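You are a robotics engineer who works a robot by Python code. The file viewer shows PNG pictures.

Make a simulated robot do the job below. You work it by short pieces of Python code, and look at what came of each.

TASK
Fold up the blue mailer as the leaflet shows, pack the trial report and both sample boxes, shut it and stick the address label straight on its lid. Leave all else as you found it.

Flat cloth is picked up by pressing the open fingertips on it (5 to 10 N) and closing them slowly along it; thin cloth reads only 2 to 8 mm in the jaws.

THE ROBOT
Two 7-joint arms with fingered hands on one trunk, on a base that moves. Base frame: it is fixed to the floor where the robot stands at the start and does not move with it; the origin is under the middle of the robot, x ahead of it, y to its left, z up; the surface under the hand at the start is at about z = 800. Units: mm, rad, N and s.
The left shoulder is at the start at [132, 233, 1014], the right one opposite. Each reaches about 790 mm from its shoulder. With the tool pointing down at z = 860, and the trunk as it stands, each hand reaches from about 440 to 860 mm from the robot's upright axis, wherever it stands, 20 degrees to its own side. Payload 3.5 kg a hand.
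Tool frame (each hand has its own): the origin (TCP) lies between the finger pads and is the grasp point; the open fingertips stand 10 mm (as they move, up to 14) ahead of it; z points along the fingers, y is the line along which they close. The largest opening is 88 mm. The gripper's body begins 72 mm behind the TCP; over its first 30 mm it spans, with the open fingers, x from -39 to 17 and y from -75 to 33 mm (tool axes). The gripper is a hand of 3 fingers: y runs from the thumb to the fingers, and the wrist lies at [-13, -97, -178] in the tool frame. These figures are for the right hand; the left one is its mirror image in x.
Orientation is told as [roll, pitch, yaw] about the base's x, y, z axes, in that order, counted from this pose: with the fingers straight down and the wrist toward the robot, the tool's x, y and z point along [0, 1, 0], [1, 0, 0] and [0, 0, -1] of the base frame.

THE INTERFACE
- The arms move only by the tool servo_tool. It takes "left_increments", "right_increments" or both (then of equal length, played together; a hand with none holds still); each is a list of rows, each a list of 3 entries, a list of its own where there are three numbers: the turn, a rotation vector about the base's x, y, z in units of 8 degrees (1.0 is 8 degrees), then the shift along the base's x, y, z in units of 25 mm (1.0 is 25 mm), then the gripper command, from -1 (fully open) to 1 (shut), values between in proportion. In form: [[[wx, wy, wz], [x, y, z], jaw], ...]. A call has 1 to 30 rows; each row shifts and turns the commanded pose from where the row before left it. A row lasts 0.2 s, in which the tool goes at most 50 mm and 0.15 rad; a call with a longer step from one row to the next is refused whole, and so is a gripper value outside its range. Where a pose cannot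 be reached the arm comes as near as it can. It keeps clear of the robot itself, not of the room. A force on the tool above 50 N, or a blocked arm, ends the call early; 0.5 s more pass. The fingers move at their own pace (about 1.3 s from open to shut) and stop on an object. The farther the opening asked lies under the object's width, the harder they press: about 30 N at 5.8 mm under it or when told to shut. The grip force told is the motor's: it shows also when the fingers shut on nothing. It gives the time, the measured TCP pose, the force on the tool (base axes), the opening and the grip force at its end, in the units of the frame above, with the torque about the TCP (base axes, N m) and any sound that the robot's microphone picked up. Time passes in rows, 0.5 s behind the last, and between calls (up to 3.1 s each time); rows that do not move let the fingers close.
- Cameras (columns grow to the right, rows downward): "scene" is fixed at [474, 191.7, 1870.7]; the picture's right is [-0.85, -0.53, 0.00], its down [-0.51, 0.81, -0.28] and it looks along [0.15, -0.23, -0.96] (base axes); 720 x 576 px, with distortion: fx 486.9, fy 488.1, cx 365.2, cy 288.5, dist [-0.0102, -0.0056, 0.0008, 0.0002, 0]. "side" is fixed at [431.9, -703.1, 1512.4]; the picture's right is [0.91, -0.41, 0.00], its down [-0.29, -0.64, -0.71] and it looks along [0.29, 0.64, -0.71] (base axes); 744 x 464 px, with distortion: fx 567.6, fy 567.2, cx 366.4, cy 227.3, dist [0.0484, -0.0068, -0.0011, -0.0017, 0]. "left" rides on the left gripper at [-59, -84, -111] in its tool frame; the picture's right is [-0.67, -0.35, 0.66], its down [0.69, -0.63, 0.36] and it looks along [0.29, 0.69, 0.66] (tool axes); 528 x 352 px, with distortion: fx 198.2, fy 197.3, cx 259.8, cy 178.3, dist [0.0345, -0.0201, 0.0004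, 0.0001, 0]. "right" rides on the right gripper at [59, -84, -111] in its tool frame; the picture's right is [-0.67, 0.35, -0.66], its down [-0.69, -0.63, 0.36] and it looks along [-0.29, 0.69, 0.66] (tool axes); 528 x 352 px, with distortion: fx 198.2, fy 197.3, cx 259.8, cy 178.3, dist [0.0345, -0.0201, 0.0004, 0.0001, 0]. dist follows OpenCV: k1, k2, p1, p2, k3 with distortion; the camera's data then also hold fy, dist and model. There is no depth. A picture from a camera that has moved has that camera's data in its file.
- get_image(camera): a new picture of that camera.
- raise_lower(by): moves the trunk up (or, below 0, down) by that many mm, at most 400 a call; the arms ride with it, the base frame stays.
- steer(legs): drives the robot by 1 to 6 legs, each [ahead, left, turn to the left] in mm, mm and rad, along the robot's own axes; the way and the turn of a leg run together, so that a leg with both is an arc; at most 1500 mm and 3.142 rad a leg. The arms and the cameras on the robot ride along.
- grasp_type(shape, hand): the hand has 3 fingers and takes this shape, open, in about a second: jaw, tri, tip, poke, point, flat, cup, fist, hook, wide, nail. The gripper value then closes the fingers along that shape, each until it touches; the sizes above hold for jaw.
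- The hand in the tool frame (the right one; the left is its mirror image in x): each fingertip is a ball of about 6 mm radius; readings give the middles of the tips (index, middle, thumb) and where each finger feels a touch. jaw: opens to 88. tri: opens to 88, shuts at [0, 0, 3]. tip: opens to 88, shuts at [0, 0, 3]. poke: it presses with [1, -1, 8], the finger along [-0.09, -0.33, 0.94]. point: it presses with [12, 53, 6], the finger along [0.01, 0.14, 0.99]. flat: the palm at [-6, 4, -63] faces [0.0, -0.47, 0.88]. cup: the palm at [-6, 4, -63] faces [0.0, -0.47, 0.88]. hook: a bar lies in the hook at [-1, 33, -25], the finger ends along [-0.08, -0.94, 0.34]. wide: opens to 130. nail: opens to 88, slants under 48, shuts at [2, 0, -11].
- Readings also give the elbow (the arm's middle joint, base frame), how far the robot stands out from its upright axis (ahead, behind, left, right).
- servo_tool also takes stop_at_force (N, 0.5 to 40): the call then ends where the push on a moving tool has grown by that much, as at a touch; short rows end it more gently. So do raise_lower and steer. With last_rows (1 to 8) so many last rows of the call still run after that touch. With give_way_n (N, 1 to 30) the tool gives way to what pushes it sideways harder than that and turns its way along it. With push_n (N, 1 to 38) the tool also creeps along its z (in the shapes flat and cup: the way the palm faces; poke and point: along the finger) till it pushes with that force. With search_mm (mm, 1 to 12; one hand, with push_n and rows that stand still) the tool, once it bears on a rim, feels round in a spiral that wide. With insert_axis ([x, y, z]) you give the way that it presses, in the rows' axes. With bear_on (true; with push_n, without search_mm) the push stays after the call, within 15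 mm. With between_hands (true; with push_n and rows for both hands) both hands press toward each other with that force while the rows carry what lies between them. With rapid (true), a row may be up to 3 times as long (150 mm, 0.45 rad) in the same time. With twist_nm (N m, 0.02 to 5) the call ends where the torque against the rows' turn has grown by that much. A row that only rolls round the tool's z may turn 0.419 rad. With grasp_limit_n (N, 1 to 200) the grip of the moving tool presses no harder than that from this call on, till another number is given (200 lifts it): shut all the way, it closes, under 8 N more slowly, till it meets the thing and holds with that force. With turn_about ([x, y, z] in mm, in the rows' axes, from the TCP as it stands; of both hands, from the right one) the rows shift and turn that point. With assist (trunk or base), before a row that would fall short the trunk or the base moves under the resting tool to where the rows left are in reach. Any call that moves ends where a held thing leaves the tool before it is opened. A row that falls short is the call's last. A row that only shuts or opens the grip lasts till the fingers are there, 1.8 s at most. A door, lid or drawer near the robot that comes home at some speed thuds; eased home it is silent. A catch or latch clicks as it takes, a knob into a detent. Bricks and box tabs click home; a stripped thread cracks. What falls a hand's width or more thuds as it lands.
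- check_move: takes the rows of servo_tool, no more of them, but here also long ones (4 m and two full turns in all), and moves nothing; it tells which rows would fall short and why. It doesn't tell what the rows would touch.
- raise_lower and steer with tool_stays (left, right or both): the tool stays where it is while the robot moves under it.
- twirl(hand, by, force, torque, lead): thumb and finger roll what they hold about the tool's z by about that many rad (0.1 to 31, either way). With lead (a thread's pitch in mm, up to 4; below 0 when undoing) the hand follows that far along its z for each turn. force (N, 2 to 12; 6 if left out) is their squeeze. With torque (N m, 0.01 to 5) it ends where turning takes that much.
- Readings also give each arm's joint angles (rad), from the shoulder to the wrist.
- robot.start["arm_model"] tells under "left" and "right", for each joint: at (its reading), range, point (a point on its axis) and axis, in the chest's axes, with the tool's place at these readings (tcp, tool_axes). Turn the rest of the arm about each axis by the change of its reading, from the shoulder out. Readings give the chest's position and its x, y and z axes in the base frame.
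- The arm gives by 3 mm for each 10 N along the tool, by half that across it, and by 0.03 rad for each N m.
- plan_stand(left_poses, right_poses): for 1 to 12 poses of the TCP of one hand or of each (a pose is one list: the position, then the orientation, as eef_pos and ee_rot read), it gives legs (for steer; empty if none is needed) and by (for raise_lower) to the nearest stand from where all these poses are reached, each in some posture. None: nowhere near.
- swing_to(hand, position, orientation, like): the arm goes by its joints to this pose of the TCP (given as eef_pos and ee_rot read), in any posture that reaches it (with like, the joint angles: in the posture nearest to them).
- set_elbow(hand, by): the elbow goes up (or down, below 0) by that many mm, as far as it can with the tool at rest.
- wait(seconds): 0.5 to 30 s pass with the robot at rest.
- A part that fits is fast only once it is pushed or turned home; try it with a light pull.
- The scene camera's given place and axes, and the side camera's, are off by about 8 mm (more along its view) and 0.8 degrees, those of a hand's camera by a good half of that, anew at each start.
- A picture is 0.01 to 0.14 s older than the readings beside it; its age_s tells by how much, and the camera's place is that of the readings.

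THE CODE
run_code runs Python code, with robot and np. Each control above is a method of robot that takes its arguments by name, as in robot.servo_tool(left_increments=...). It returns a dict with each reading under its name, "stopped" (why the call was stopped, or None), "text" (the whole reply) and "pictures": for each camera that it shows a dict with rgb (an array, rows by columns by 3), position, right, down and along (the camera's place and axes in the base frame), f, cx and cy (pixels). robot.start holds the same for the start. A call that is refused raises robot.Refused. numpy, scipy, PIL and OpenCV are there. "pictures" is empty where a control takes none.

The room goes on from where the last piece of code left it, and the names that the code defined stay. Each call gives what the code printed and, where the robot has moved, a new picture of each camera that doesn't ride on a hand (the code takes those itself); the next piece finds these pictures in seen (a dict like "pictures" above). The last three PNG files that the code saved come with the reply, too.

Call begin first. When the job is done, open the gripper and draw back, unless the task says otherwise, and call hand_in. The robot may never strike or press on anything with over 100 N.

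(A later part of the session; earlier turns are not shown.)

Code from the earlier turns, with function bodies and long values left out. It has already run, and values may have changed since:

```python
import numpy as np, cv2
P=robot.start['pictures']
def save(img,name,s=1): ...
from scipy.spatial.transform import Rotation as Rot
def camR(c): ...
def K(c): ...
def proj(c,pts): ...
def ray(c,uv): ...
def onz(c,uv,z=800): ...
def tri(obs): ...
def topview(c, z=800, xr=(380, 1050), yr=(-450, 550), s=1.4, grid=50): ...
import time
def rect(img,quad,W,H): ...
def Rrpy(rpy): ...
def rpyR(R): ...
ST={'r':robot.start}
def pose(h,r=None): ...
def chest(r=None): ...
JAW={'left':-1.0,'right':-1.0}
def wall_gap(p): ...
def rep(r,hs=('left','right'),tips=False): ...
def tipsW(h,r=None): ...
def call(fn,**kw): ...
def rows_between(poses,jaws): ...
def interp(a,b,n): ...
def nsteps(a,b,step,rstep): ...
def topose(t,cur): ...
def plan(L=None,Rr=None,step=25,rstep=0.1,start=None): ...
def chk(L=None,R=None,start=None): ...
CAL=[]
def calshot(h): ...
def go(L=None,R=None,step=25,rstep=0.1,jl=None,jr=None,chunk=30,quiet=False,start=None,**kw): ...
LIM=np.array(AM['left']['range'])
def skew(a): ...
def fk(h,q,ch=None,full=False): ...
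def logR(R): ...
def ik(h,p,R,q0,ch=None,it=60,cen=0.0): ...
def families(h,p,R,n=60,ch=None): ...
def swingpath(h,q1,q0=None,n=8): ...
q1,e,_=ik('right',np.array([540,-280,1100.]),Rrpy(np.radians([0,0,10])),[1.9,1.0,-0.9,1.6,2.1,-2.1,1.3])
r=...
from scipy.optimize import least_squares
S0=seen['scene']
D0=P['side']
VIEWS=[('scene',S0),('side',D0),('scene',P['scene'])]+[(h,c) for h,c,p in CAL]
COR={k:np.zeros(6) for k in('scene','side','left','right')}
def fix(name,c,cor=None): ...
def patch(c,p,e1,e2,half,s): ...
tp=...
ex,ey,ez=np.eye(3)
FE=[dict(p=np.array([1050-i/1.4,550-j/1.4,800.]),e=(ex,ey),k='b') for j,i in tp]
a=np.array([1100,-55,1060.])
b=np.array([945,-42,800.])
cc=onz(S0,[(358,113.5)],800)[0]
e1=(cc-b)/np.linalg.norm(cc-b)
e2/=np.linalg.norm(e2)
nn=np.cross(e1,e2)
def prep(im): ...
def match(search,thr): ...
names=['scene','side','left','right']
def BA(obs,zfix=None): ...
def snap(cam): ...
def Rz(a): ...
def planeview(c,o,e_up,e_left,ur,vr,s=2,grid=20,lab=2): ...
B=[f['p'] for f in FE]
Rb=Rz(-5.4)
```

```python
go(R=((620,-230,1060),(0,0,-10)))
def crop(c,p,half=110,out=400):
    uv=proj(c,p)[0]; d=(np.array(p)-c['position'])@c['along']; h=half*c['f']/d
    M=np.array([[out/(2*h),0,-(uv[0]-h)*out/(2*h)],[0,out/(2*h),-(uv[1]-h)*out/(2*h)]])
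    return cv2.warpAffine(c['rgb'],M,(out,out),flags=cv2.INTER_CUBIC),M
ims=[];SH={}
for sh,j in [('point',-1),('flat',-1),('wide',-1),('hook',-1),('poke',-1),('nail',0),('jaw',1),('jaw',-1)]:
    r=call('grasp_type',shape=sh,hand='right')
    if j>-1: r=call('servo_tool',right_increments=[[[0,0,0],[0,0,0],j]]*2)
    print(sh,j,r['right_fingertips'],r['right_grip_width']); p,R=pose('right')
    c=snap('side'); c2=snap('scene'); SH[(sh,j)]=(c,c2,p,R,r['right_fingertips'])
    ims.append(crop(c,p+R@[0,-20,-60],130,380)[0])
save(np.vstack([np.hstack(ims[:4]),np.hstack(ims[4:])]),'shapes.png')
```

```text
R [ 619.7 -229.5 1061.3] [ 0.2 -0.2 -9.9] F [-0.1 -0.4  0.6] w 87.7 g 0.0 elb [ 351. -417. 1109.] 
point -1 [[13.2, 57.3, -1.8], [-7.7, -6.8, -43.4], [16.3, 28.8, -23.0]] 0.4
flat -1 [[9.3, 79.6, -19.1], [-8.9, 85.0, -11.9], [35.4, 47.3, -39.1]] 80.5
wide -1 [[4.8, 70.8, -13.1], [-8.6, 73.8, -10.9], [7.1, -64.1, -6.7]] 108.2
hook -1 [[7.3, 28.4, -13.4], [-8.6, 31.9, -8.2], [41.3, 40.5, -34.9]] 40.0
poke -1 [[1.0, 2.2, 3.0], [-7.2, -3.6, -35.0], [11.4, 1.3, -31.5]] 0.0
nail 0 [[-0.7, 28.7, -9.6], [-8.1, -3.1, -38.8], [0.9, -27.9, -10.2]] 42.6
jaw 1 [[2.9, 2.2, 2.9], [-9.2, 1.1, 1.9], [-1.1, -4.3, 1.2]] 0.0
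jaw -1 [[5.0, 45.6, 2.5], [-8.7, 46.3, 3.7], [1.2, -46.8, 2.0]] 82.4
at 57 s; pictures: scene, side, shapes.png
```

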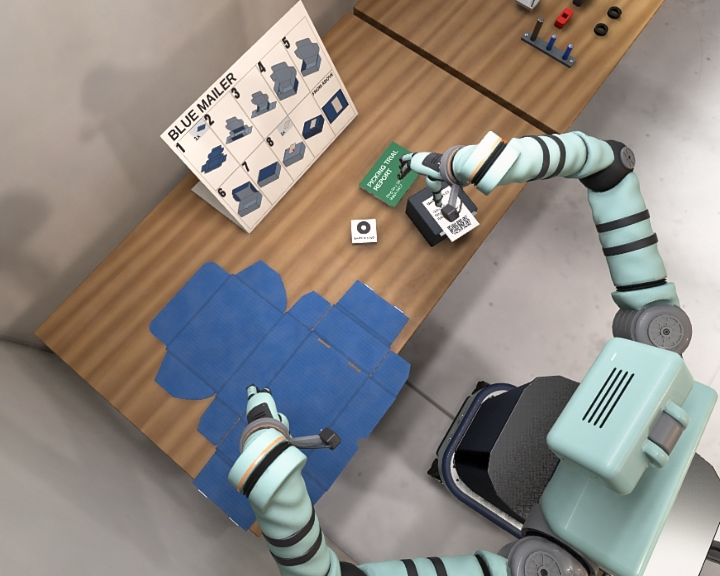

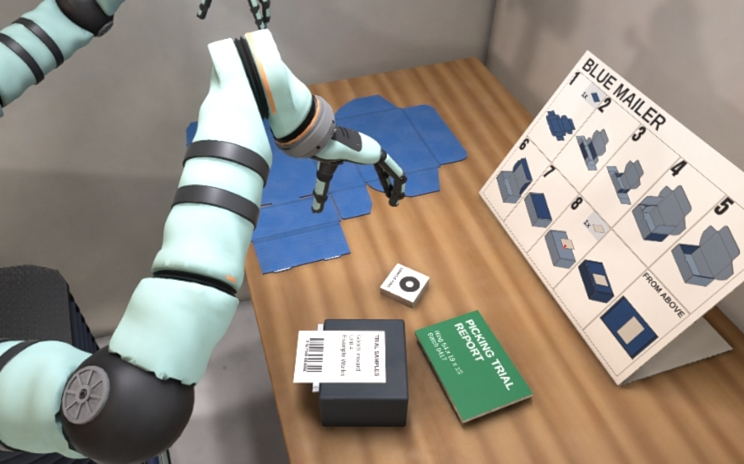

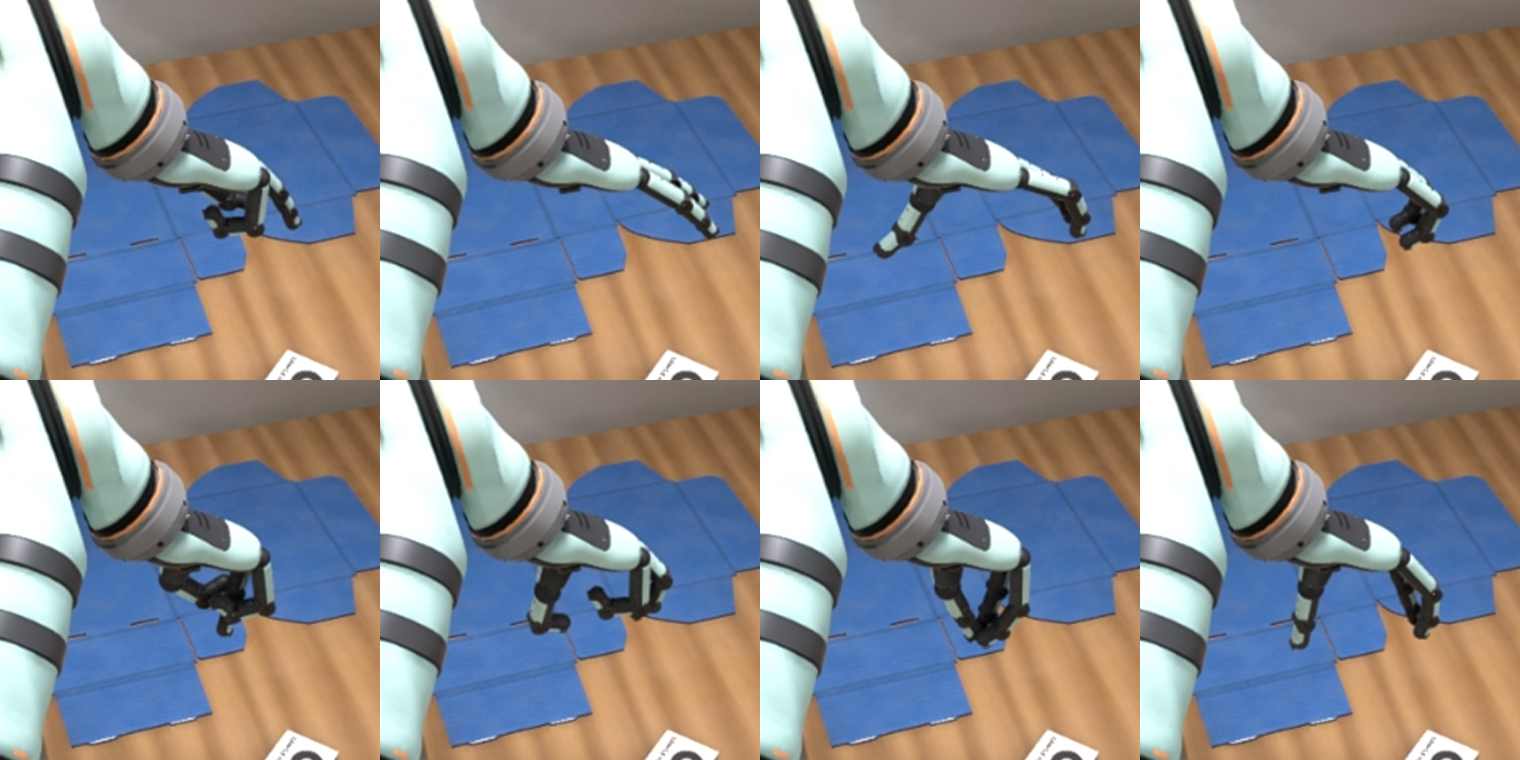

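```python
# ---------- box model (frame: u back, v left, w up; origin floor centre at table level) ----------
T2=1.5
def Hm(R=np.eye(3),t=(0,0,0)):
    M=np.eye(4);M[:3,:3]=R;M[:3,3]=t;return M
def hinge(p,ax,deg):
    R=Rot.from_rotvec(np.array(ax,float)*np.radians(deg)).as_matrix();p=np.array([p[0],p[1],T2]);return Hm(R,p-R@p)
PAN={}
def addp(n,par,hp,ax,poly): PAN[n]=dict(par=par,hp=hp,ax=ax,poly=np.array([[a,b,T2] for a,b in poly],float))
addp('floor',None,None,None,[(-81,-120.5),(81,-120.5),(81,120.5),(-81,120.5)])
addp('F','floor',(-81,0),(0,1,0),[(-81,-118),(-81,118),(-155.5,118),(-155.5,-118)])
addp('B','floor',(81,0),(0,-1,0),[(81,-118),(156,-118),(156,118),(81,118)])
addp('lid','B',(156,0),(0,-1,0),[(156,-110.5),(313.5,-110.5),(313.5,110.5),(156,110.5)])
addp('tuck','lid',(313.5,0),(0,-1,0),[(313.5,-105),(366,-105),(378,-99),(382.5,-88),(382.5,88),(378,99),(366,105),(313.5,105)])
for s,c in((1,'l'),(-1,'r')):
    for t,w in((-1,'F'),(1,'B')):
        addp('e'+w+c,w,(0,118*s),(s,0,0),[(t*84,118*s),(t*84,194.4*s),(t*138,194.4*s),(t*150,168*s),(t*154,118*s)])
    addp('S'+c,'floor',(0,120.5*s),(s,0,0),[(-80.5,120.5*s),(80.5,120.5*s),(80.5,197.5*s),(-80.5,197.5*s)])
    addp('P'+c,'S'+c,(0,197.5*s),(s,0,0),[(-78,197.5*s),(78,197.5*s),(78,203.3*s),(-78,203.3*s)])
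    addp('I'+c,'P'+c,(0,203.3*s),(s,0,0),[(-78,203.3*s),(78,203.3*s),(75,276.5*s),(-75,276.5*s)])
    addp('D'+c,'lid',(0,110.5*s),(s,0,0),[(158,110.5*s),(162,126*s),(174,143*s),(198,162*s),(226,176*s),(284,176*s),(306,110.5*s)])
BOX=dict(x=620.3,y=200.7,z=800.,yaw=-5.2,pit=0.,rol=0.,**{n:0. for n in PAN if n!='floor'})
def boxT(b=None):
    b=b or BOX; T={'floor':Hm(Rot.from_euler('xyz',[b['rol'],b['pit'],b['yaw']],degrees=True).as_matrix(),(b['x'],b['y'],b['z']))}
    for n,p in PAN.items():
        if p['par']: T[n]=T[p['par']]@hinge(p['hp'],p['ax'],b[n])
    return T
def ap(M,p): return np.asarray(p,float)@M[:3,:3].T+M[:3,3]
def bw(p,b=None): return ap(boxT(b)['floor'],p)
def wb(p,b=None): return ap(np.linalg.inv(boxT(b)['floor']),p)
def drawbox(im,c,M,b=None,col=(255,255,0)):
    T=boxT(b)
    for n,p in PAN.items():
        w=ap(T[n],p['poly']); w=np.vstack([np.linspace(a,bb,8) for a,bb in zip(w,np.roll(w,-1,0))])
        ok=((w-c['position'])@c['along'])>0.45*np.linalg.norm(w-c['position'],axis=1)
        uv=proj(c,w)@M[:,:2].T+M[:,2]
        for i in range(len(w)-1):
            if ok[i] and ok[i+1]: cv2.line(im,tuple((uv[i]*16).astype(int)),tuple((uv[i+1]*16).astype(int)),col,1,cv2.LINE_AA,4)
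    return im
# ---------- hand model: spheres in the right tool frame ----------
def cap(a,b,r0,r1=None,n=5):
    r1=r0 if r1 is None else r1
    return [np.r_[np.array(a)+(np.array(b)-np.array(a))*s,r0+(r1-r0)*s] for s in np.linspace(0,1,n)]
HAX=np.array([0,0.605,0.797])
def body_sph():
    S=[]; e1=np.array([1,0,0.]);e2=np.cross(HAX,e1); c0=np.array([-13,-64,-134.])
    for d,rr in((18,30),(0,30)):
        for a in np.arange(0,6.28,0.785): S.append(np.r_[c0+HAX*d+rr*(np.cos(a)*e1+np.sin(a)*e2),13])
    S+=cap(c0-HAX*25,c0-HAX*60,48,55,3)
    S+=cap([-8,-42,-102],[-10,14,-62],17,12)+cap([0,-42,-102],[6,12,-64],17,12)
    S+=[np.r_[62,-90,-118,22]]+cap([20,-70,-125],[55,-90,-125],9,n=3)
    return S
def finger(base,tip,l1,l2,side):
    base=np.array(base,float);tip=np.array(tip,float);d=tip-base;L=np.linalg.norm(d);d/=L
    n=np.cross([1,0,0],d)*side; n/=np.linalg.norm(n)
    if L>=l1+l2: k=base+d*L*l1/(l1+l2)
    else: a=(l1*l1-l2*l2+L*L)/(2*L); k=base+d*a+n*np.sqrt(max(0,l1*l1-a*a))
    return cap(base,k,8,7.5,5)+cap(k,tip,7.5,6,6)[1:]
TIPS={'flat':[[9.5,83,-18],[-9,88,-13],[35.5,48,-39]],'open':[[5,49,2],[-9,50,3],[0,-50,1]],'shut':[[4,4,3],[-9,4,3],[0,-6,2]],'point':[[12,53,0],[-7.7,-6.8,-43],[16,28,-23]],'wide':[[5,72,-13],[-8.6,74,-11],[7,-71,-10]]}
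def hand_sph(h,tips):
    tips=np.array(TIPS[tips] if isinstance(tips,str) else np.array(tips)*([-1,1,1] if h=='left' else 1),float)
    S=body_sph()+finger([8,17,-60],tips[0],42,36,-1)+finger([-9,19,-58],tips[1],45,39,-1)+cap([5,-32,-78],(np.array([5,-32,-78])+tips[2])/2+[0,-8,0],13,9,4)+cap((np.array([5,-32,-78])+tips[2])/2+[0,-8,0],tips[2],9,6,5)
    S=np.array(S)
    if h=='left': S[:,0]*=-1
    return S
def drawhand(im,c,M,S,p,R):
    w=p+S[:,:3]@R.T; uv=proj(c,w)@M[:,:2].T+M[:,2]; d=(w-c['position'])@c['along']
    for q,r,dd in zip(uv,S[:,3],d): cv2.circle(im,tuple(q.astype(int)),int(r*c['f']/dd*M[0,0]),(255,0,0),1,cv2.LINE_AA)
ims=[]
for k in [('flat',-1),('jaw',1),('jaw',-1)]:
    c,c2,p,R,t=SH[k]; col=[]
    for cc in(c,c2):
        im,M=crop(cc,p+R@[0,-30,-70],140,480); drawhand(im,cc,M,hand_sph('right',t),p,R); col.append(im)
    ims.append(np.vstack(col))
save(np.hstack(ims),'hm.png')
```

```text
at 57 s; pictures: hm.png
```

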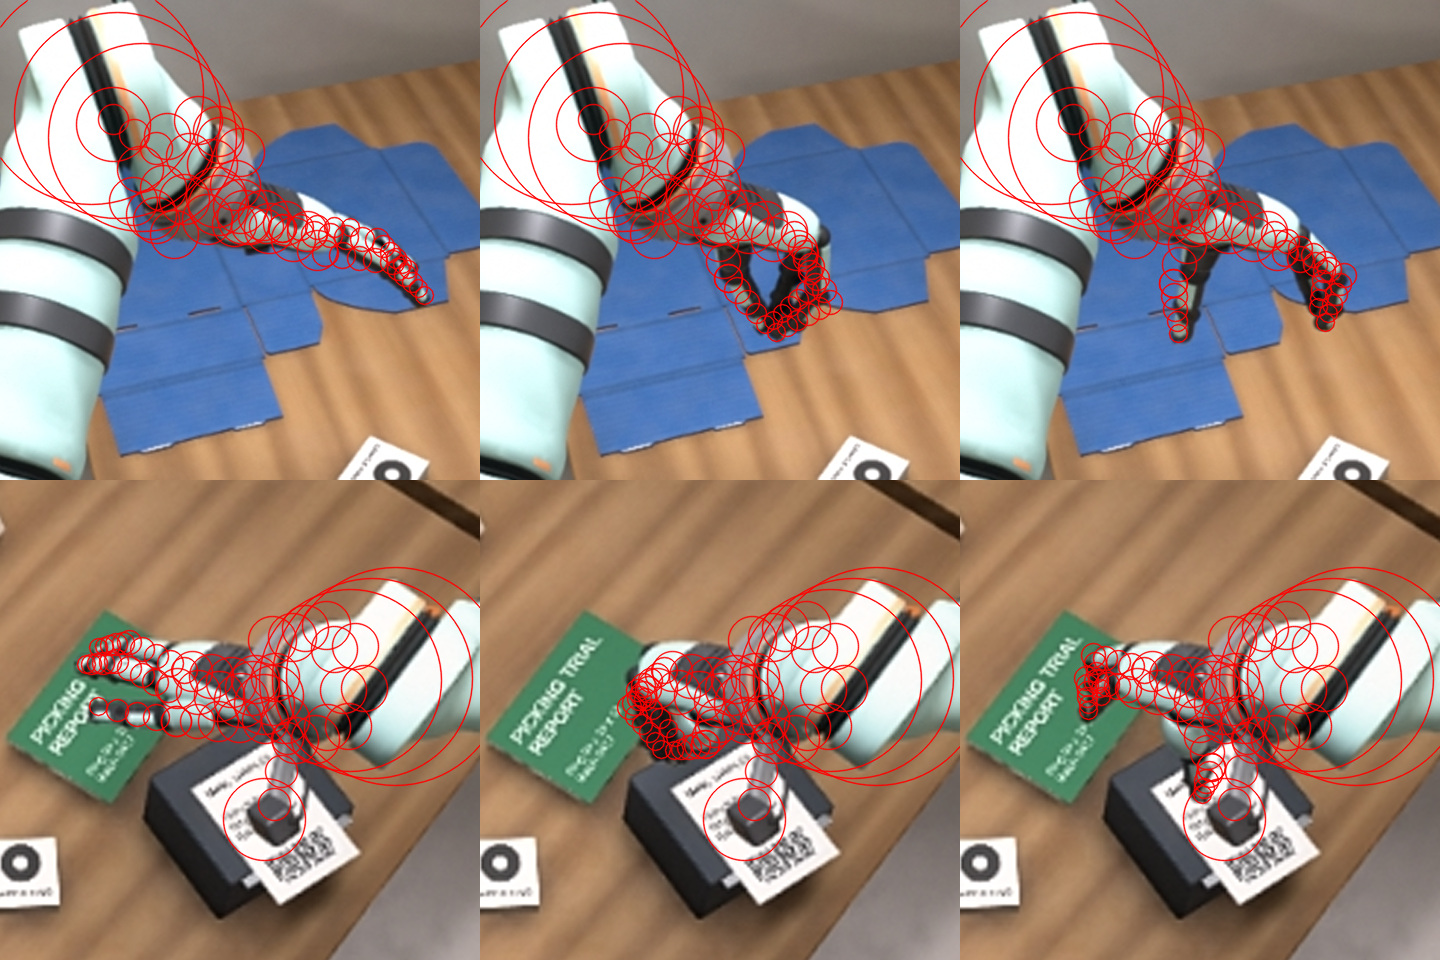

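```python
def body_sph():
    S=[]; e1=np.array([1,0,0.]);e2=np.cross(HAX,e1); c0=np.array([-13,-64,-134.])
    for d,rr in((18,27),(0,27)):
        for a in np.arange(0,6.28,0.785): S.append(np.r_[c0+HAX*d+rr*(np.cos(a)*e1+np.sin(a)*e2),12])
    S+=cap(c0-HAX*28,c0-HAX*62,42,54,3)
    S+=cap([-10,-38,-105],[-11,18,-68],17,12)+cap([0,-38,-105],[6,16,-69],17,12)
    S+=[np.r_[62,-90,-118,21]]+cap([20,-70,-125],[55,-90,-125],9,n=3)
    return S
def hand_sph(h,tips):
    tips=np.array(TIPS[tips] if isinstance(tips,str) else np.array(tips)*([-1,1,1] if h=='left' else 1),float)
    tb=np.array([5,-28,-78]);tm=(tb+tips[2])/2+[0,-6,0]
    S=body_sph()+finger([8,23,-63],tips[0],42,36,-1)+finger([-9,25,-61],tips[1],45,39,-1)+cap(tb,tm,13,9,4)+cap(tm,tips[2],9,6,5)
    S=np.array(S)
    if h=='left': S[:,0]*=-1
    return S
def inc(h,d=(0,0,0),w=(0,0,0),n=1,jaw=None,quiet=False,tips=False,**kw):
    if jaw is not None: JAW[h]=jaw
    row=[(np.array(w,float)/8/n).tolist(),(np.array(d,float)/25/n).tolist(),float(JAW[h])]
    r=call('servo_tool',**{h+'_increments':[row]*n},**kw)
    if not quiet: rep(r,(h,),tips)
    return r
go(R=((560,-280,1040),(0,0,0)))
p=bw([50,0,45]); 
go(L=[((640,190,980),(0,5,-12)),(p,(0,0,-5))],chunk=3)
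r=inc('left',(0,0,-40),n=20,stop_at_force=3,tips=True); print(r['text'][:900])
```

```text
R [ 560.7 -278.2 1038.9] [-0.1 -0.2 -0.2] F [0.5 0.5 0.2] w 87.8 g 0.1 elb [ 282. -484. 1097.] 
L [669.3 196.8 847.7] [ 0.4  0.1 -4.9] F [ 0.6 -0.3  0.6] w 87.8 g 0.1 elb [369. 387. 902.] gap 193
L [670.5 195.8 812.1] [ 0.4 -0.1 -4.8] F [-0.3 -1.1  1.6] w 87.8 g 0.1 elb [358. 383. 882.] gap 197
   tips [[718.6, 187.1, 811.0], [722.2, 201.0, 808.6], [620.5, 199.8, 810.5]]
STOPPED: stopped in row 20 (left hand): the force on the tool changed by as much as was asked; the commanded pose now lies on the row's line, as far along as the tool got
  > left_touch: [-, [7.1, 52.6, 9.0], -]
clock: 66.7
left_eef_pos: [670.5, 195.8, 812.1]
left_ee_rot: [0.007, -0.001, -0.084]
left_force: [-0.3, -1.1, 1.6]
left_moment: [-0.02, -0.07, 0.0]
left_grip_width: 87.8
left_finger_force: 0.1
left_shape: jaw
left_fingertips: [[-4.6, 48.7, 1.1], [9.5, 51.1, 3.6], [-0.2, -50.2, 1.5]]
left_touch: [-, [7.1, 52.6, 9.0], -]
left_joint angles: [1.189, 0.789, -0.464, 1.641, 1.265, -1.801, 1.18]
left_elbow: [358.4, 383.4, 882.2]
right_eef_pos: [560.3, -278.7, 1039.1]
right_ee_rot: [-0.002, -0.003, -0.003]
right_force: [0.0, -0.3, 0.1]
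right_moment: [-0.01, -0.01, 0.03]
right_grip_width: 87.8
right_finger_force: 0.0
right_shape: jaw
right_fingertips: [[4.3, 48.9, 2.2], [-9.0, 50.5, 4.5], [0.5, -49.7, 0.6]]
right_joint angles: [1.791, 1.511, -0.81, 1.89, 2.087, -1.911, 1.442]
right_elbow: [282.3, -478.7, 1092.0]
left joints allow a turn about the tool's z of: [1.92, -1.222]
trunk travel left (down
at 67 s; pictures: scene, side
```

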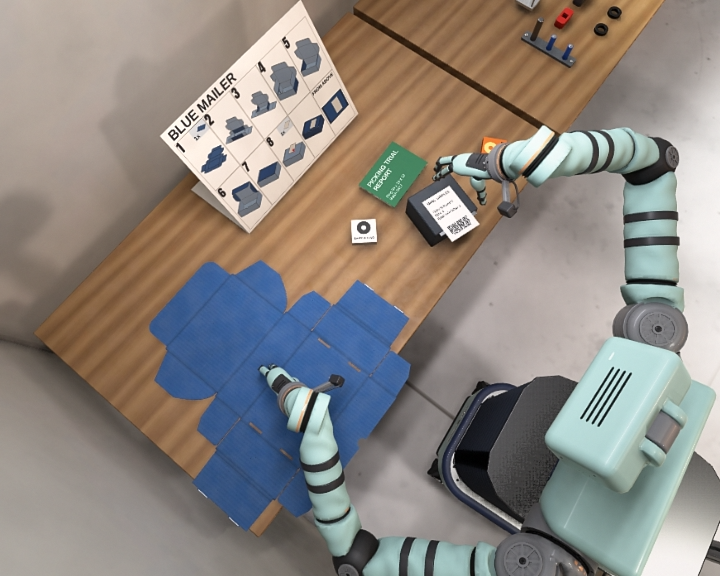

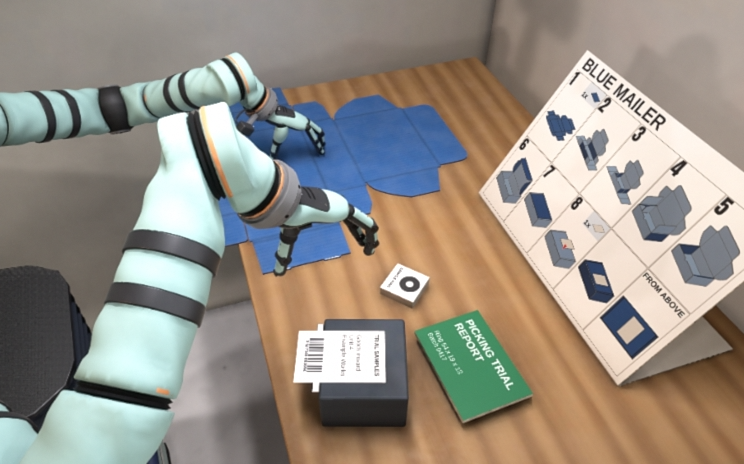

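```python
inc('left',(0,0,-1),(0,-1.2,0),n=3,push_n=6,tips=True)
d=Rz(-5.2)@np.array([-45,-50,0.])
inc('left',d,n=10,push_n=6,tips=True)
def view(cams=('scene','side'),p=None,half=330,out=720,name='v.png',model=True,b=None):
    ims=[]; C={}
    for n in cams:
        c=snap(n); C[n]=c
        if n in('left','right'):
            s=out/352*0.75; M=np.array([[s,0,0],[0,s,(out-352*s)/2]]); im=cv2.warpAffine(c['rgb'],M,(int(528*s),out),flags=cv2.INTER_CUBIC)
        else: im,M=crop(c,bw([60,0,40]) if p is None else p,half,out)
        if model: drawbox(im,c,M,b)
        ims.append(im)
    save(np.hstack(ims),name); ST['C']=C; return C
BOX['x']+=d[0];BOX['y']+=d[1]
view();
```

```text
L [670.1 196.8 810.9] [ 0.3 -1.3 -4.9] F [-0.8  0.4  4.9] w 87.9 g 0.0 elb [360. 387. 877.] gap 194
   tips [[718.2, 188.1, 810.9], [721.9, 201.9, 808.5], [620.1, 200.9, 808.2]]
  > left_touch: [-, [6.9, 53.4, 10.2], [0.2, -50.7, 6.4]]
L [622.2 150.2 809.9] [ 0.5 -1.2 -5. ] F [2.2 1.6 6.2] w 87.7 g 0.1 elb [356. 376. 869.] gap 205
   tips [[670.3, 141.4, 809.8], [672.3, 157.0, 808.1], [570.5, 155.0, 808.3]]
  > left_touch: [-, [9.8, 52.0, 8.8], [-1.1, -51.2, 5.7]]
at 70 s; pictures: scene, side, v.png
```

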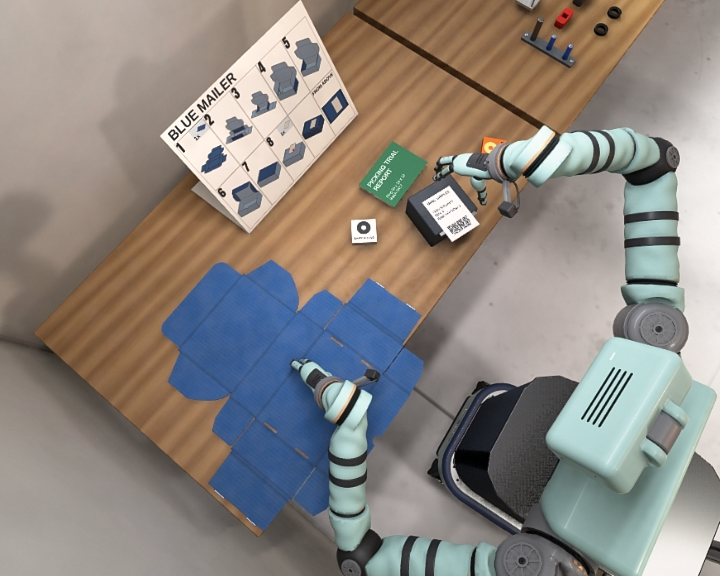

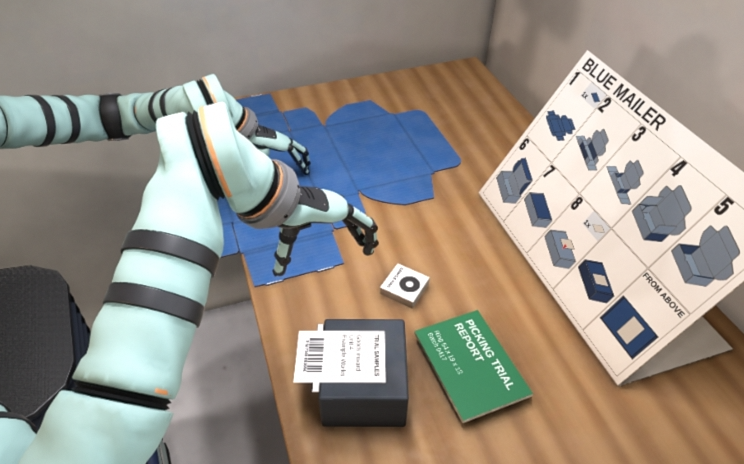

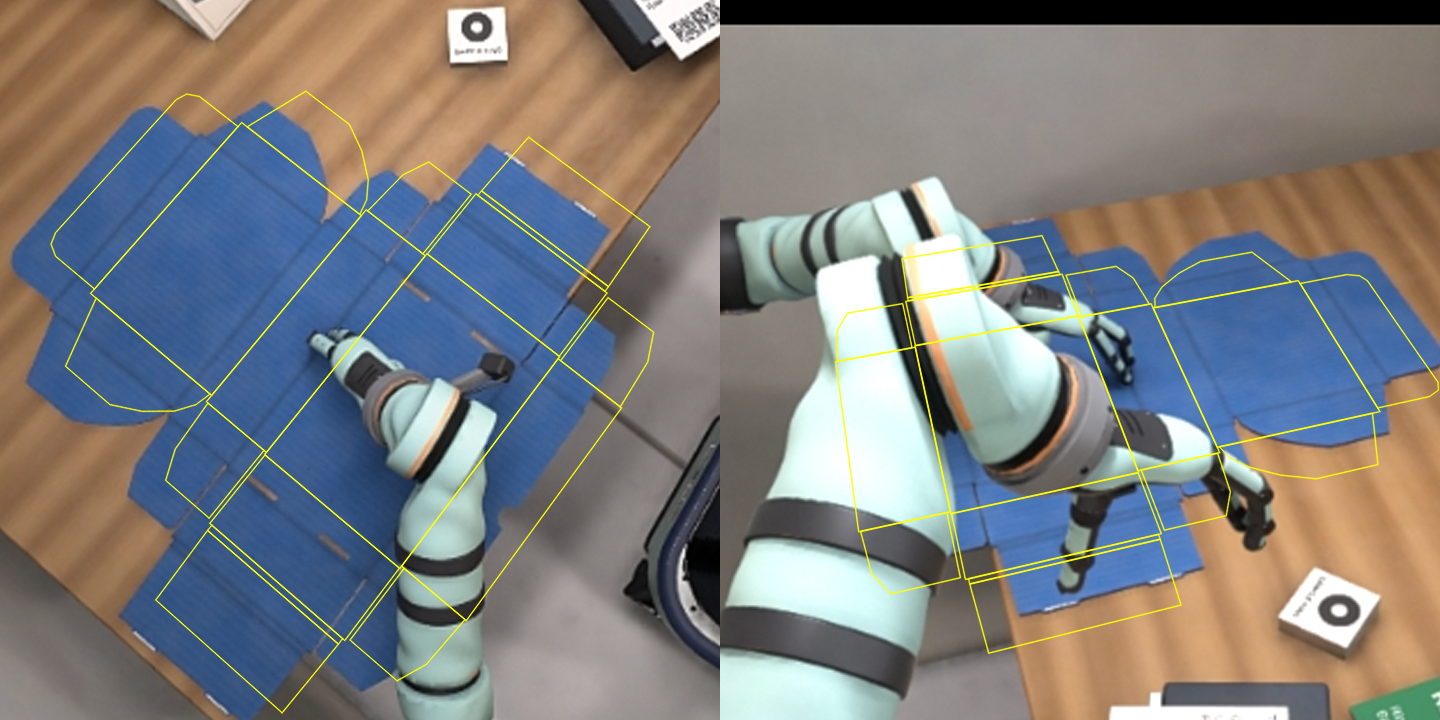

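```python
from scipy.optimize import minimize
from scipy.ndimage import map_coordinates
def classes(c):
    if 'cls' in c: return c['cls']
    im=cv2.resize(c['rgb'],None,fx=2,fy=2,interpolation=cv2.INTER_CUBIC); f=im.astype(np.float32); r,g,b=f[...,0],f[...,1],f[...,2]
    blue=np.clip(((b-r)/(b+r+10)-0.08)/0.16,0,1)*np.clip(((b-g)/(b+g+10)-0.04)/0.06,0,1)
    wood=np.clip(((r-b)/(b+r+10)-0.10)/0.1,0,1)
    W=(wood+0.12*(1-blue)*(1-wood)-blue).astype(np.float32)
    gr=cv2.GaussianBlur(np.log(b+g*0.5+15),(0,0),1.6); gx=cv2.Sobel(gr,cv2.CV_32F,1,0)/8; gy=cv2.Sobel(gr,cv2.CV_32F,0,1)/8
    c['cls']=(W,blue,gx,gy); return c['cls']
EDG={n:np.vstack([np.linspace(a,b,max(2,int(np.linalg.norm(a-b)/25)+1),endpoint=False) for a,b in zip(p['poly'],np.roll(p['poly'],-1,0))]) for n,p in PAN.items()}
_NI=np.cumsum([0]+[len(EDG[n]) for n in PAN])
def silcost(b,cs):
    T=boxT(b); w=np.vstack([ap(T[n],EDG[n]+[0,0,dz]) for dz in(-1.2,1.2) for n in PAN]); tot=0
    for c in cs:
        W=classes(c)[0]; d=w-c['position']; ok=(d@c['along'])>0.42*np.linalg.norm(d,axis=1)
        uv=((proj(c,w)*2+0.5)*16).clip(-2e5,2e5).astype(np.int32); m=np.zeros(W.shape,np.uint8)
        for o in(0,_NI[-1]):
            for i in range(len(PAN)):
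                q=uv[o+_NI[i]:o+_NI[i+1]][ok[o+_NI[i]:o+_NI[i+1]]]
                if len(q)>2: cv2.fillPoly(m,[q],255,cv2.LINE_8,4)
        sc=(np.linalg.norm(T['floor'][:3,3]-c['position'])/c['f']/2)**2
        tot+=cv2.mean(W,m)[0]*cv2.countNonZero(m)*sc
    return tot
def fitbox(keys,cs,steps=(16,8,4,2,1,.5),b=None,pr=True):
    b=b if b is not None else BOX
    if isinstance(cs,dict): cs=list(cs.values())
    best=silcost(b,cs)
    for st in steps:
        for rnd in range(8):
            imp=False
            for k in keys:
                ks=k if isinstance(k,tuple) else (k,)
                for sg in(1,-1):
                    t=dict(b)
                    for kk in ks: t[kk.lstrip('-')]+=sg*st*(0.25 if kk in('yaw','pit','rol') else 1)*(-1 if kk[0]=='-' else 1)
                    v=silcost(t,cs)
                    if v<best-3: best=v;b.update(t);imp=True;break
            if not imp: break
    if pr: print({k:round(float(v),1) for k,v in b.items() if v!=0})
    return b
def show(C=None,p=None,half=330,out=600,name='v.png',model=True,b=None):
    C=C or ST['C']; ims=[]
    for n,c in C.items():
        if n in('left','right'):
            s=out/352; M=np.array([[s,0,-(100*s if n=='left' else 0)],[0,s,0]]); im=cv2.warpAffine(c['rgb'],M,(int(428*s),out),flags=cv2.INTER_CUBIC)
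        else: im,M=crop(c,bw([40,0,40]) if p is None else p,half,out)
        if model: drawbox(im,c,M,b)
        ims.append(im)
    if len(ims)==4:
        rows=[np.hstack([ims[0],ims[2]]),np.hstack([ims[1],ims[3]])]; w=max(r.shape[1] for r in rows)
        save(np.vstack([np.pad(r,((0,0),(0,w-r.shape[1]),(0,0))) for r in rows]),name)
    else: save(np.hstack(ims),name)
def look(*cams):
    ST['C']={n:snap(n) for n in (cams or ('scene','side'))}; return ST['C']
t0=time.time(); fitbox(['x','y','yaw'],ST['C']); print(time.time()-t0)
inc('left',(0,0,0),n=4,push_n=16,tips=True)
d=Rz(-5.2)@np.array([-18,-45,0.])
inc('left',d,n=10,push_n=16,tips=True)
BOX['x']+=d[0];BOX['y']+=d[1]; print(BOX['x'],BOX['y'])
fitbox(['x','y','yaw'],look()); show()
```

```text
{'x': 596.0, 'y': 182.0, 'z': 800.0, 'yaw': -4.0}
0.7831416130065918
L [620.8 151.6 809.3] [ 0.5 -1.3 -4.8] F [-1.   2.7 18.1] w 81.6 g 0.0 elb [360. 381. 869.] gap 199
   tips [[670.7, 142.4, 808.4], [672.6, 156.8, 806.3], [571.1, 155.1, 807.3]]
  > left_touch: [-, [9.1, 53.0, 9.2], [-2.7, -54.5, 6.1]]
L [600.2 108.6 810.1] [ 0.5 -1.3 -4.8] F [ 3.9  5.3 17. ] w 79.8 g 0.1 elb [369. 356. 867.] gap 224
   tips [[650.1, 99.4, 809.2], [647.8, 113.4, 807.8], [551.4, 111.9, 808.0]]
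  > left_touch: [-, [8.6, 48.8, 9.0], [-2.8, -54.1, 6.2]]
573.9491877684046 138.80083468394292
{'x': 572.9, 'y': 155.3, 'z': 800.0, 'yaw': -4.7}
at 75 s; pictures: scene, side, v.png
```

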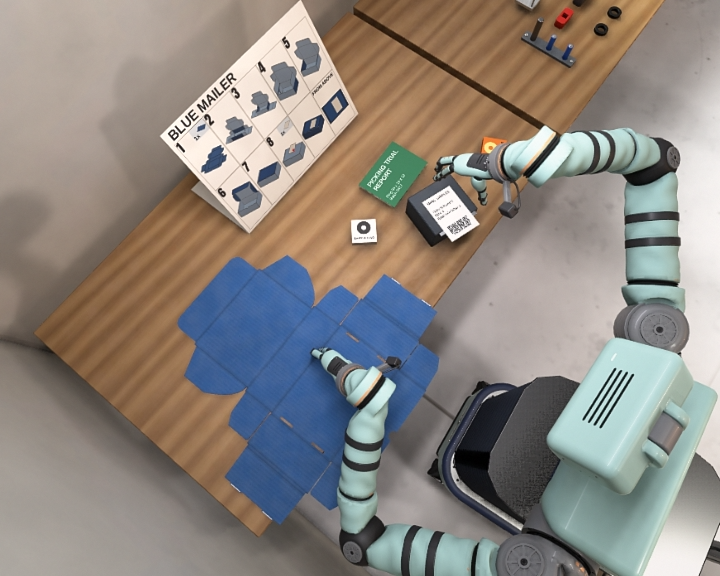

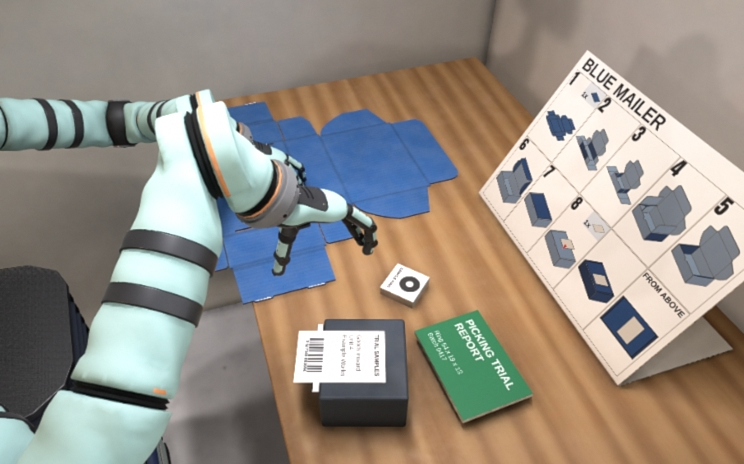

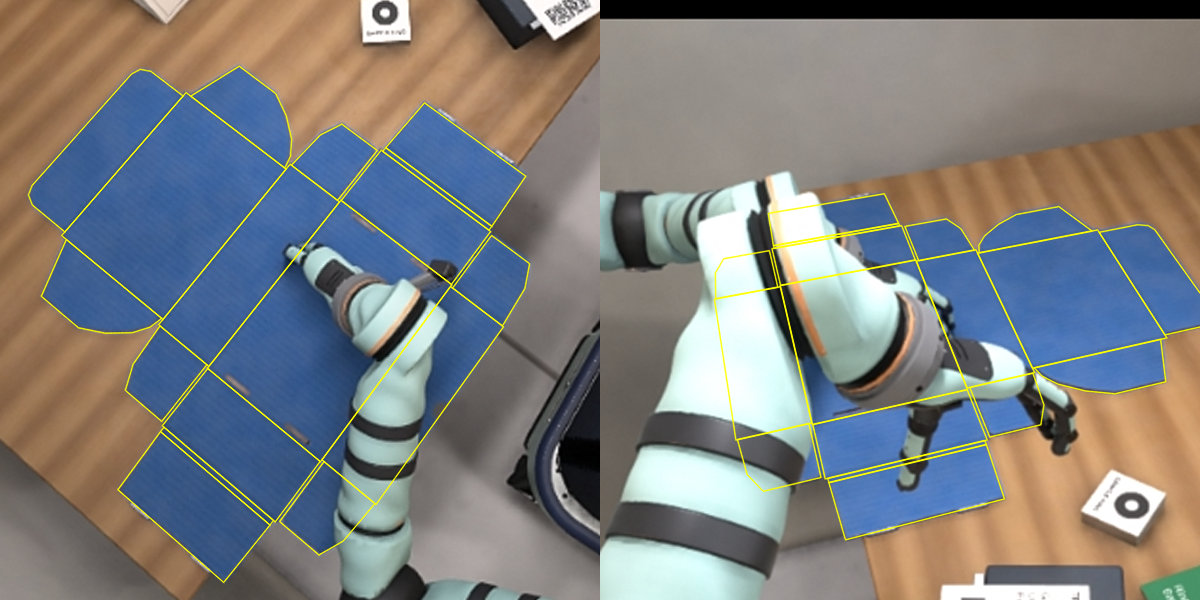

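```python
inc('left',(0,0,90),n=5)
r=call('raise_lower',by=90); rep(r); print(r['chest position'],r['chest axes'])
r=call('steer',legs=[[-70,-50,0.0],[0,0,0.17]]); rep(r); print(r['robot x, y, heading'],r['stands out'],r['chest position'])
for h in('left','right'): print(fk(h,r[h+'_joint angles'])[0].round(1),r[h+'_joint angles'])
```

```text
L [599.1 106.1 892.5] [ 0.3 -1.4 -4.9] F [ 0.5 -0.1 -0.7] w 83.4 g 0.1 elb [396. 352. 924.] gap 225
L [599.7 106.7 979.7] [ 0.2 -1.1 -4.9] F [-0.1 -0.9 -0.2] w 83.4 g 0.1 elb [ 356.  367. 1084.] gap 214
R [ 562.5 -279.8 1128.6] [-0.4  0.2  0. ] F [ 1.2 -0.4  0.4] w 87.8 g 0.2 elb [ 262. -468. 1200.] 
[30.9, 0.2, 1110.0] [[0.9815, 0.0002, -0.1913], [0.0, 1.0, 0.0007], [0.1913, -0.0007, 0.9815]]
L [502.9 155.5 982.6] [ 0.3 -1.3  4.8] F [ 1.  -0.3  0.7] w 83.4 g 0.1 elb [ 221.  373. 1082.] gap 220
R [ 529.5 -232.2 1130.2] [-0.1 -0.2  9.5] F [ 0.3 -0.4 -0.1] w 87.8 g 0.1 elb [ 266. -466. 1201.] 
[-68.1, -52.0, 0.17] [664.0, 247.0, 439.0, 537.0] [-40.0, -45.7, 1109.7]
[503.1 156.7 981.2] [1.422, 0.827, -0.873, 1.737, 1.471, -1.82, 1.574]
[ 529.2 -230.6 1129.6] [1.682, 1.396, -0.925, 1.759, 1.976, -1.789, 1.332]
at 83 s; pictures: scene, side
```

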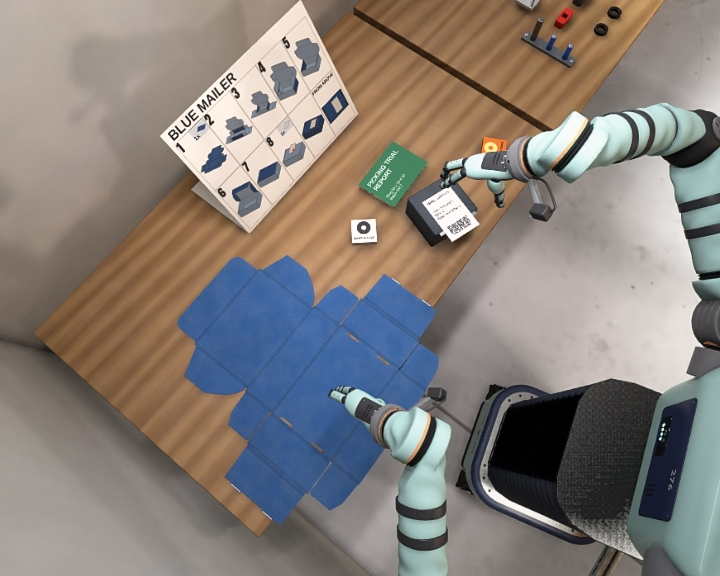

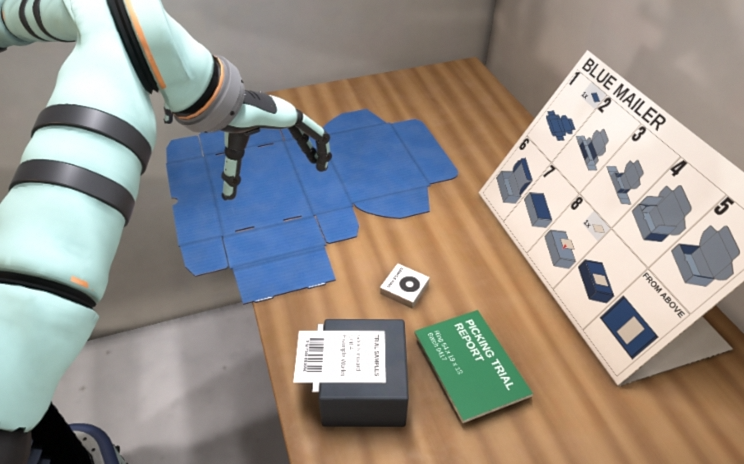

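```python
Sx,Dx=fix('scene',seen['scene']),fix('side',seen['side'])
print('floor line',onz(Dx,[(125,335),(200,314),(248,300)],0).round())
TE=onz(Sx,np.array([(517,1073),(1120,282),(68,665)])/2,800); print('table',TE.round())
Dd=fix('side',P['side']); Ss=fix('scene',P['scene'])
for a,b in [((812,402),(648,640)),((898,348),(815,797)),((955,418),(639,797))]:
    print(tri([(Ss,np.array(a)/2),(Dd,np.array(b)/2)]))
for a,b in [((812,402),(808,640)),((845,404),(770,662)),((895,370),(772,765)),((958,450),(587,765)),((908,485),(595,662))]:
    print(tri([(Ss,np.array(a)/2),(Dd,np.array(b)/2)]))
print('leaf',tri([(Ss,(160,135.5)),(Dd,(587.5,50))]),tri([(Ss,(249.5,233)),(Dd,(479,193))]))
```

```text
floor line [[161. 561.   0.]
 [390. 549.   0.]
 [547. 543.   0.]]
table [[ 543.  477.  800.]
 [ 438. -670.  800.]
 [1217.  417.  800.]]
(array([ 609.20794689, -259.81817789,  905.09622219]), [np.float64(48.6177439165763), np.float64(48.617743916576245)])
(array([ 618.10605041, -392.83749545,  872.80753408]), [np.float64(0.8442397100127695), np.float64(0.8442397100127174)])
(array([ 519.76576504, -350.45844089,  873.36938249]), [np.float64(0.8759245291398169), np.float64(0.8759245291397547)])
(array([ 667.40349369, -283.20773734,  867.14819844]), [np.float64(1.230478587052527), np.float64(1.2304785870526709)])
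(array([ 632.46421409, -296.02259143,  878.01304217]), [np.float64(1.0263167015773993), np.float64(1.0263167015773702)])
(array([ 604.48001647, -364.36406509,  875.63369022]), [np.float64(1.1747984140270495), np.float64(1.1747984140267755)])
(array([ 497.75768758, -317.62695659,  873.95144258]), [np.float64(0.6840519968075914), np.float64(0.6840519968078549)])
(array([ 524.88186033, -249.487103  ,  877.77773589]), [np.float64(1.86923379993563), np.float64(1.869233799935683)])
leaf (array([1096.63453589,  -52.21959031, 1067.10656676]), [np.float64(0.22518858601701014), np.float64(0.22518858601688868)]) (array([947.91803504, -39.90575024, 806.03273384]), [np.float64(0.6686953546770543), np.float64(0.6686953546772426)])
at 83 s; pictures: none, as the robot has not moved
```

```python
def wall_gap(p): return (561-0.05*(p[0]-161))-p[1]
def polyd(q,poly):
    a=poly[:,:2];b=np.roll(a,-1,0);e=b-a; d=q[:,None,:2]-a[None]
    t=np.clip((d*e).sum(-1)/(e*e).sum(-1),0,1); dd=np.linalg.norm(d-t[...,None]*e,axis=-1).min(1)
    cr=e[None,:,0]*d[...,1]-e[None,:,1]*d[...,0]; ins=(cr>=0).all(1)|(cr<=0).all(1)
    return np.hypot(np.where(ins,0,dd),q[:,2]-T2)-T2
def boxd(w,c,yaw,half):
    q=np.abs((w-c)@Rz(yaw))-half; return np.linalg.norm(np.maximum(q,0),axis=1)+np.minimum(q.max(1),0)
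OBS={'table':(np.array([828,-124,780.]),-5.2,np.array([338,575,20.])),'disp':(np.array([585,-315,838.]),-23.5,np.array([64,62,40.])),'white':(np.array([720,-192,810.]),45,np.array([30,30,10.]))}
LEAF=np.array([[948,-40,806],[1097,-52,1067.],[1055,-520,1067],[905,-505,806]])
def leafd(w):
    e1=LEAF[3]-LEAF[0];l1=np.linalg.norm(e1);e1/=l1;e2=LEAF[1]-LEAF[0];e2=e2-e1*(e1@e2);l2=np.linalg.norm(e2);e2/=l2
    d=w-LEAF[0]; return np.linalg.norm(d-np.clip(d@e1,0,l1)[:,None]*e1-np.clip(d@e2,0,l2)[:,None]*e2,axis=1)
def sphW(h,p,R,tips,q=None):
    S=hand_sph(h,tips); W=np.c_[p+S[:,:3]@R.T,S[:,3]]
    if q is not None:
        _,_,pts,_=fk(h,q,full=True); W=np.vstack([W,cap(pts[5],pts[4],50,52,5),cap(pts[4],pts[3],52,58,2),cap(pts[3],pts[2],58,58,4)])
    return W
def part(i): return 'wrist' if i<19 else 'palm' if i<29 else 'cam' if i<33 else 'idx' if i<43 else 'mid' if i<53 else 'thumb' if i<62 else 'arm'
def clear(W,b=None,other=None,thr=12):
    T=boxT(b); out={}
    def add(n,d):
        i=int(np.argmin(d))
        if d[i]<thr: out[n]='%s%.0f'%(part(i),d[i])
    for n,p in PAN.items(): add(n,polyd(ap(np.linalg.inv(T[n]),W[:,:3]),p['poly'])-W[:,3])
    for n,(c,yw,hf) in OBS.items(): add(n,boxd(W[:,:3],c,yw,hf)-W[:,3])
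    add('leaf',leafd(W[:,:3])-W[:,3]-15); add('wall',wall_gap(W[:,:3].T)-W[:,3]-15)
    if other is not None: add('OTHER',(np.linalg.norm(W[:,None,:3]-other[None,:,:3],axis=-1)-W[:,None,3]-other[None,:,3]).min(1)-10)
    return out
def mt(h,t): return np.array(t,float)*([-1,1,1] if h=='left' else 1)
def Rbx(rpy,b=None): return Rz((b or BOX)['yaw'])@Rrpy(np.radians(rpy))
def at(h,pb,rpy,tip=(0,0,0),b=None):
    R=Rbx(rpy,b) if np.shape(rpy)==(3,) else Rz((b or BOX)['yaw'])@rpy
    return bw(pb,b)-R@mt(h,tip),R
def curW(h):
    p,R=pose(h); return sphW(h,p,R,ST['r'][h+'_fingertips'],np.array(ST['r'][h+'_joint angles']))
def sim(h,poses,tips,bs=None,other=None,q=None,thr=12,every=1):
    q=np.array(ST['r'][h+'_joint angles']) if q is None else q
    for i,(p,R) in enumerate(poses):
        q,e,pts=ik(h,p,R,q,cen=0.5); W=sphW(h,p,R,tips,q)
        b=dict(BOX,**bs[i]) if bs else BOX; m=np.minimum(q-LIM[:,0],LIM[:,1]-q)
        if i%every==0 or i==len(poses)-1 or e>3e-3: print(i,p.round(),'IKFAIL' if e>3e-3 else '','j%d:%.2f'%(m.argmin()+1,m.min()),'elb',pts[3].round(),clear(W,b,other,thr))
    return q,W
def onpanel(n,loc,b=None,side=-1,r=6,**ang):
    # box-frame centre of a ball of radius r touching panel n (side -1: outer face) at flat-blank coordinates loc
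    bb=dict(b or BOX,**ang); T=boxT(bb); return wb(ap(T[n],[loc[0],loc[1],T2+side*(T2+r)]),bb)
MIDF=(-9,88,-13)
hold=at('left',(35,55,12),(0,5,-30))
qL,WL=sim('left',[hold],'shut',[dict(F=130)])
ths=[-25,0,20,40,60,80,100,120,130]
ps=[at('right',onpanel('F',(-81-55,-45),F=t),(0,-5,15),MIDF) for t in ths]
sim('right',ps,'flat',[dict(F=max(t,0)) for t in ths],WL);
```

```text
0 [612. 207. 812.]  j4:0.39 elb [ 268.  260. 1037.] {'floor': 'idx-0', 'table': 'idx3'}
0 [355. 114. 751.]  j7:0.53 elb [ 327. -184.  995.] {'F': 'mid-8'}
1 [347. 115. 773.]  j7:0.49 elb [ 331. -183. 1003.] {'F': 'mid-7'}
2 [348. 115. 793.]  j7:0.48 elb [ 335. -184. 1013.] {'F': 'mid-7'}
3 [355. 114. 810.]  j7:0.50 elb [ 339. -187. 1024.] {'F': 'mid-5'}
4 [368. 113. 825.]  j7:0.54 elb [ 343. -191. 1033.] {'F': 'mid0'}
5 [385. 112. 834.]  j7:0.60 elb [ 346. -197. 1040.] {'F': 'mid0'}
6 [404. 110. 836.]  j7:0.67 elb [ 348. -202. 1042.] {'F': 'mid0'}
7 [423. 109. 832.]  j2:0.75 elb [ 349. -206. 1041.] {'F': 'mid-0'}
8 [431. 108. 828.]  j2:0.75 elb [ 349. -207. 1039.] {'F': 'mid0'}
at 83 s; pictures: none, as the robot has not moved
```

```python
def hold(h,uv,yaw,n=12,jaw=0.0,pit=-1,via=None,roll=0):
    k='L' if h=='left' else 'R'; JAW[h]=jaw
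    r=go(**{k:(via or [])+[at(h,(uv[0],uv[1],32),(roll,pit,yaw))]},quiet=True,chunk=6 if h=='left' else 30)
    if r['bad']: return r
    r=inc(h,(0,0,-26),n=13,stop_at_force=3,quiet=True)
    return inc(h,(0,0,0),n=4,push_n=n,bear_on=True,tips=True)
def shape(h,s,jaw=-1):
    JAW[h]=jaw; r=call('grasp_type',shape=s,hand=h); return r
shape('right','flat')
hold('left',(35,55),-30,via=[at('left',(35,55,110),(0,-1,-30))])
r=go(R=[((430,-130,1020),(0,0,10)),at('right',(-200,-70,110),(0,-5,15),MIDF),at('right',(-190,-45,-30),(0,-5,15),MIDF)])
rep(r,tips=True); print(clear(curW('right'),None,curW('left'),40))
fitbox(['x','y','yaw'],look('scene','side','left','right'),steps=(2,1,.5)); show(out=500)
```

```text
L [611.9 207.8 812.3] [  0.   -0.6 -34.8] F [ 1.1  1.6 10.5] w 44.1 g 0.1 elb [ 250.  282. 1018.] gap 274
   tips [[632.4, 186.7, 809.5], [639.7, 200.2, 809.9], [587.9, 224.4, 810.2]]
  > left_touch: [-, [7.1, 26.7, 9.9], [-2.9, -32.6, 9.2]]
R [292.5 122.9 750. ] [-0.2 -4.9 10.3] F [ 0.3  0.9 -0.7] w 0.0 g 0.0 elb [ 318. -140. 1030.] 
  > left_touch: [-, -, [-4.2, -31.6, 10.0]]
L [613.2 207.2 811.9] [ -0.1  -0.4 -34.9] F [ 0.6 -1.4 12.1] w 44.6 g 0.2 elb [ 252.  279. 1026.] gap 277
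   tips [[633.6, 186.1, 809.0], [640.9, 199.6, 809.4], [589.7, 224.0, 808.2]]
R [292.5 122.9 750. ] [-0.2 -4.9 10.3] F [ 0.3  0.9 -0.7] w 0.0 g 0.0 elb [ 318. -140. 1030.] 
   tips [[367.4, 146.1, 776.0], [379.8, 129.8, 773.4], [330.0, 164.3, 793.5]]
  > left_touch: [-, -, [-4.2, -31.6, 10.0]]
{'F': 'mid37'}
{'x': 573.4, 'y': 154.3, 'z': 800.0, 'yaw': -4.3}
at 97 s; pictures: scene, side, v.png
```

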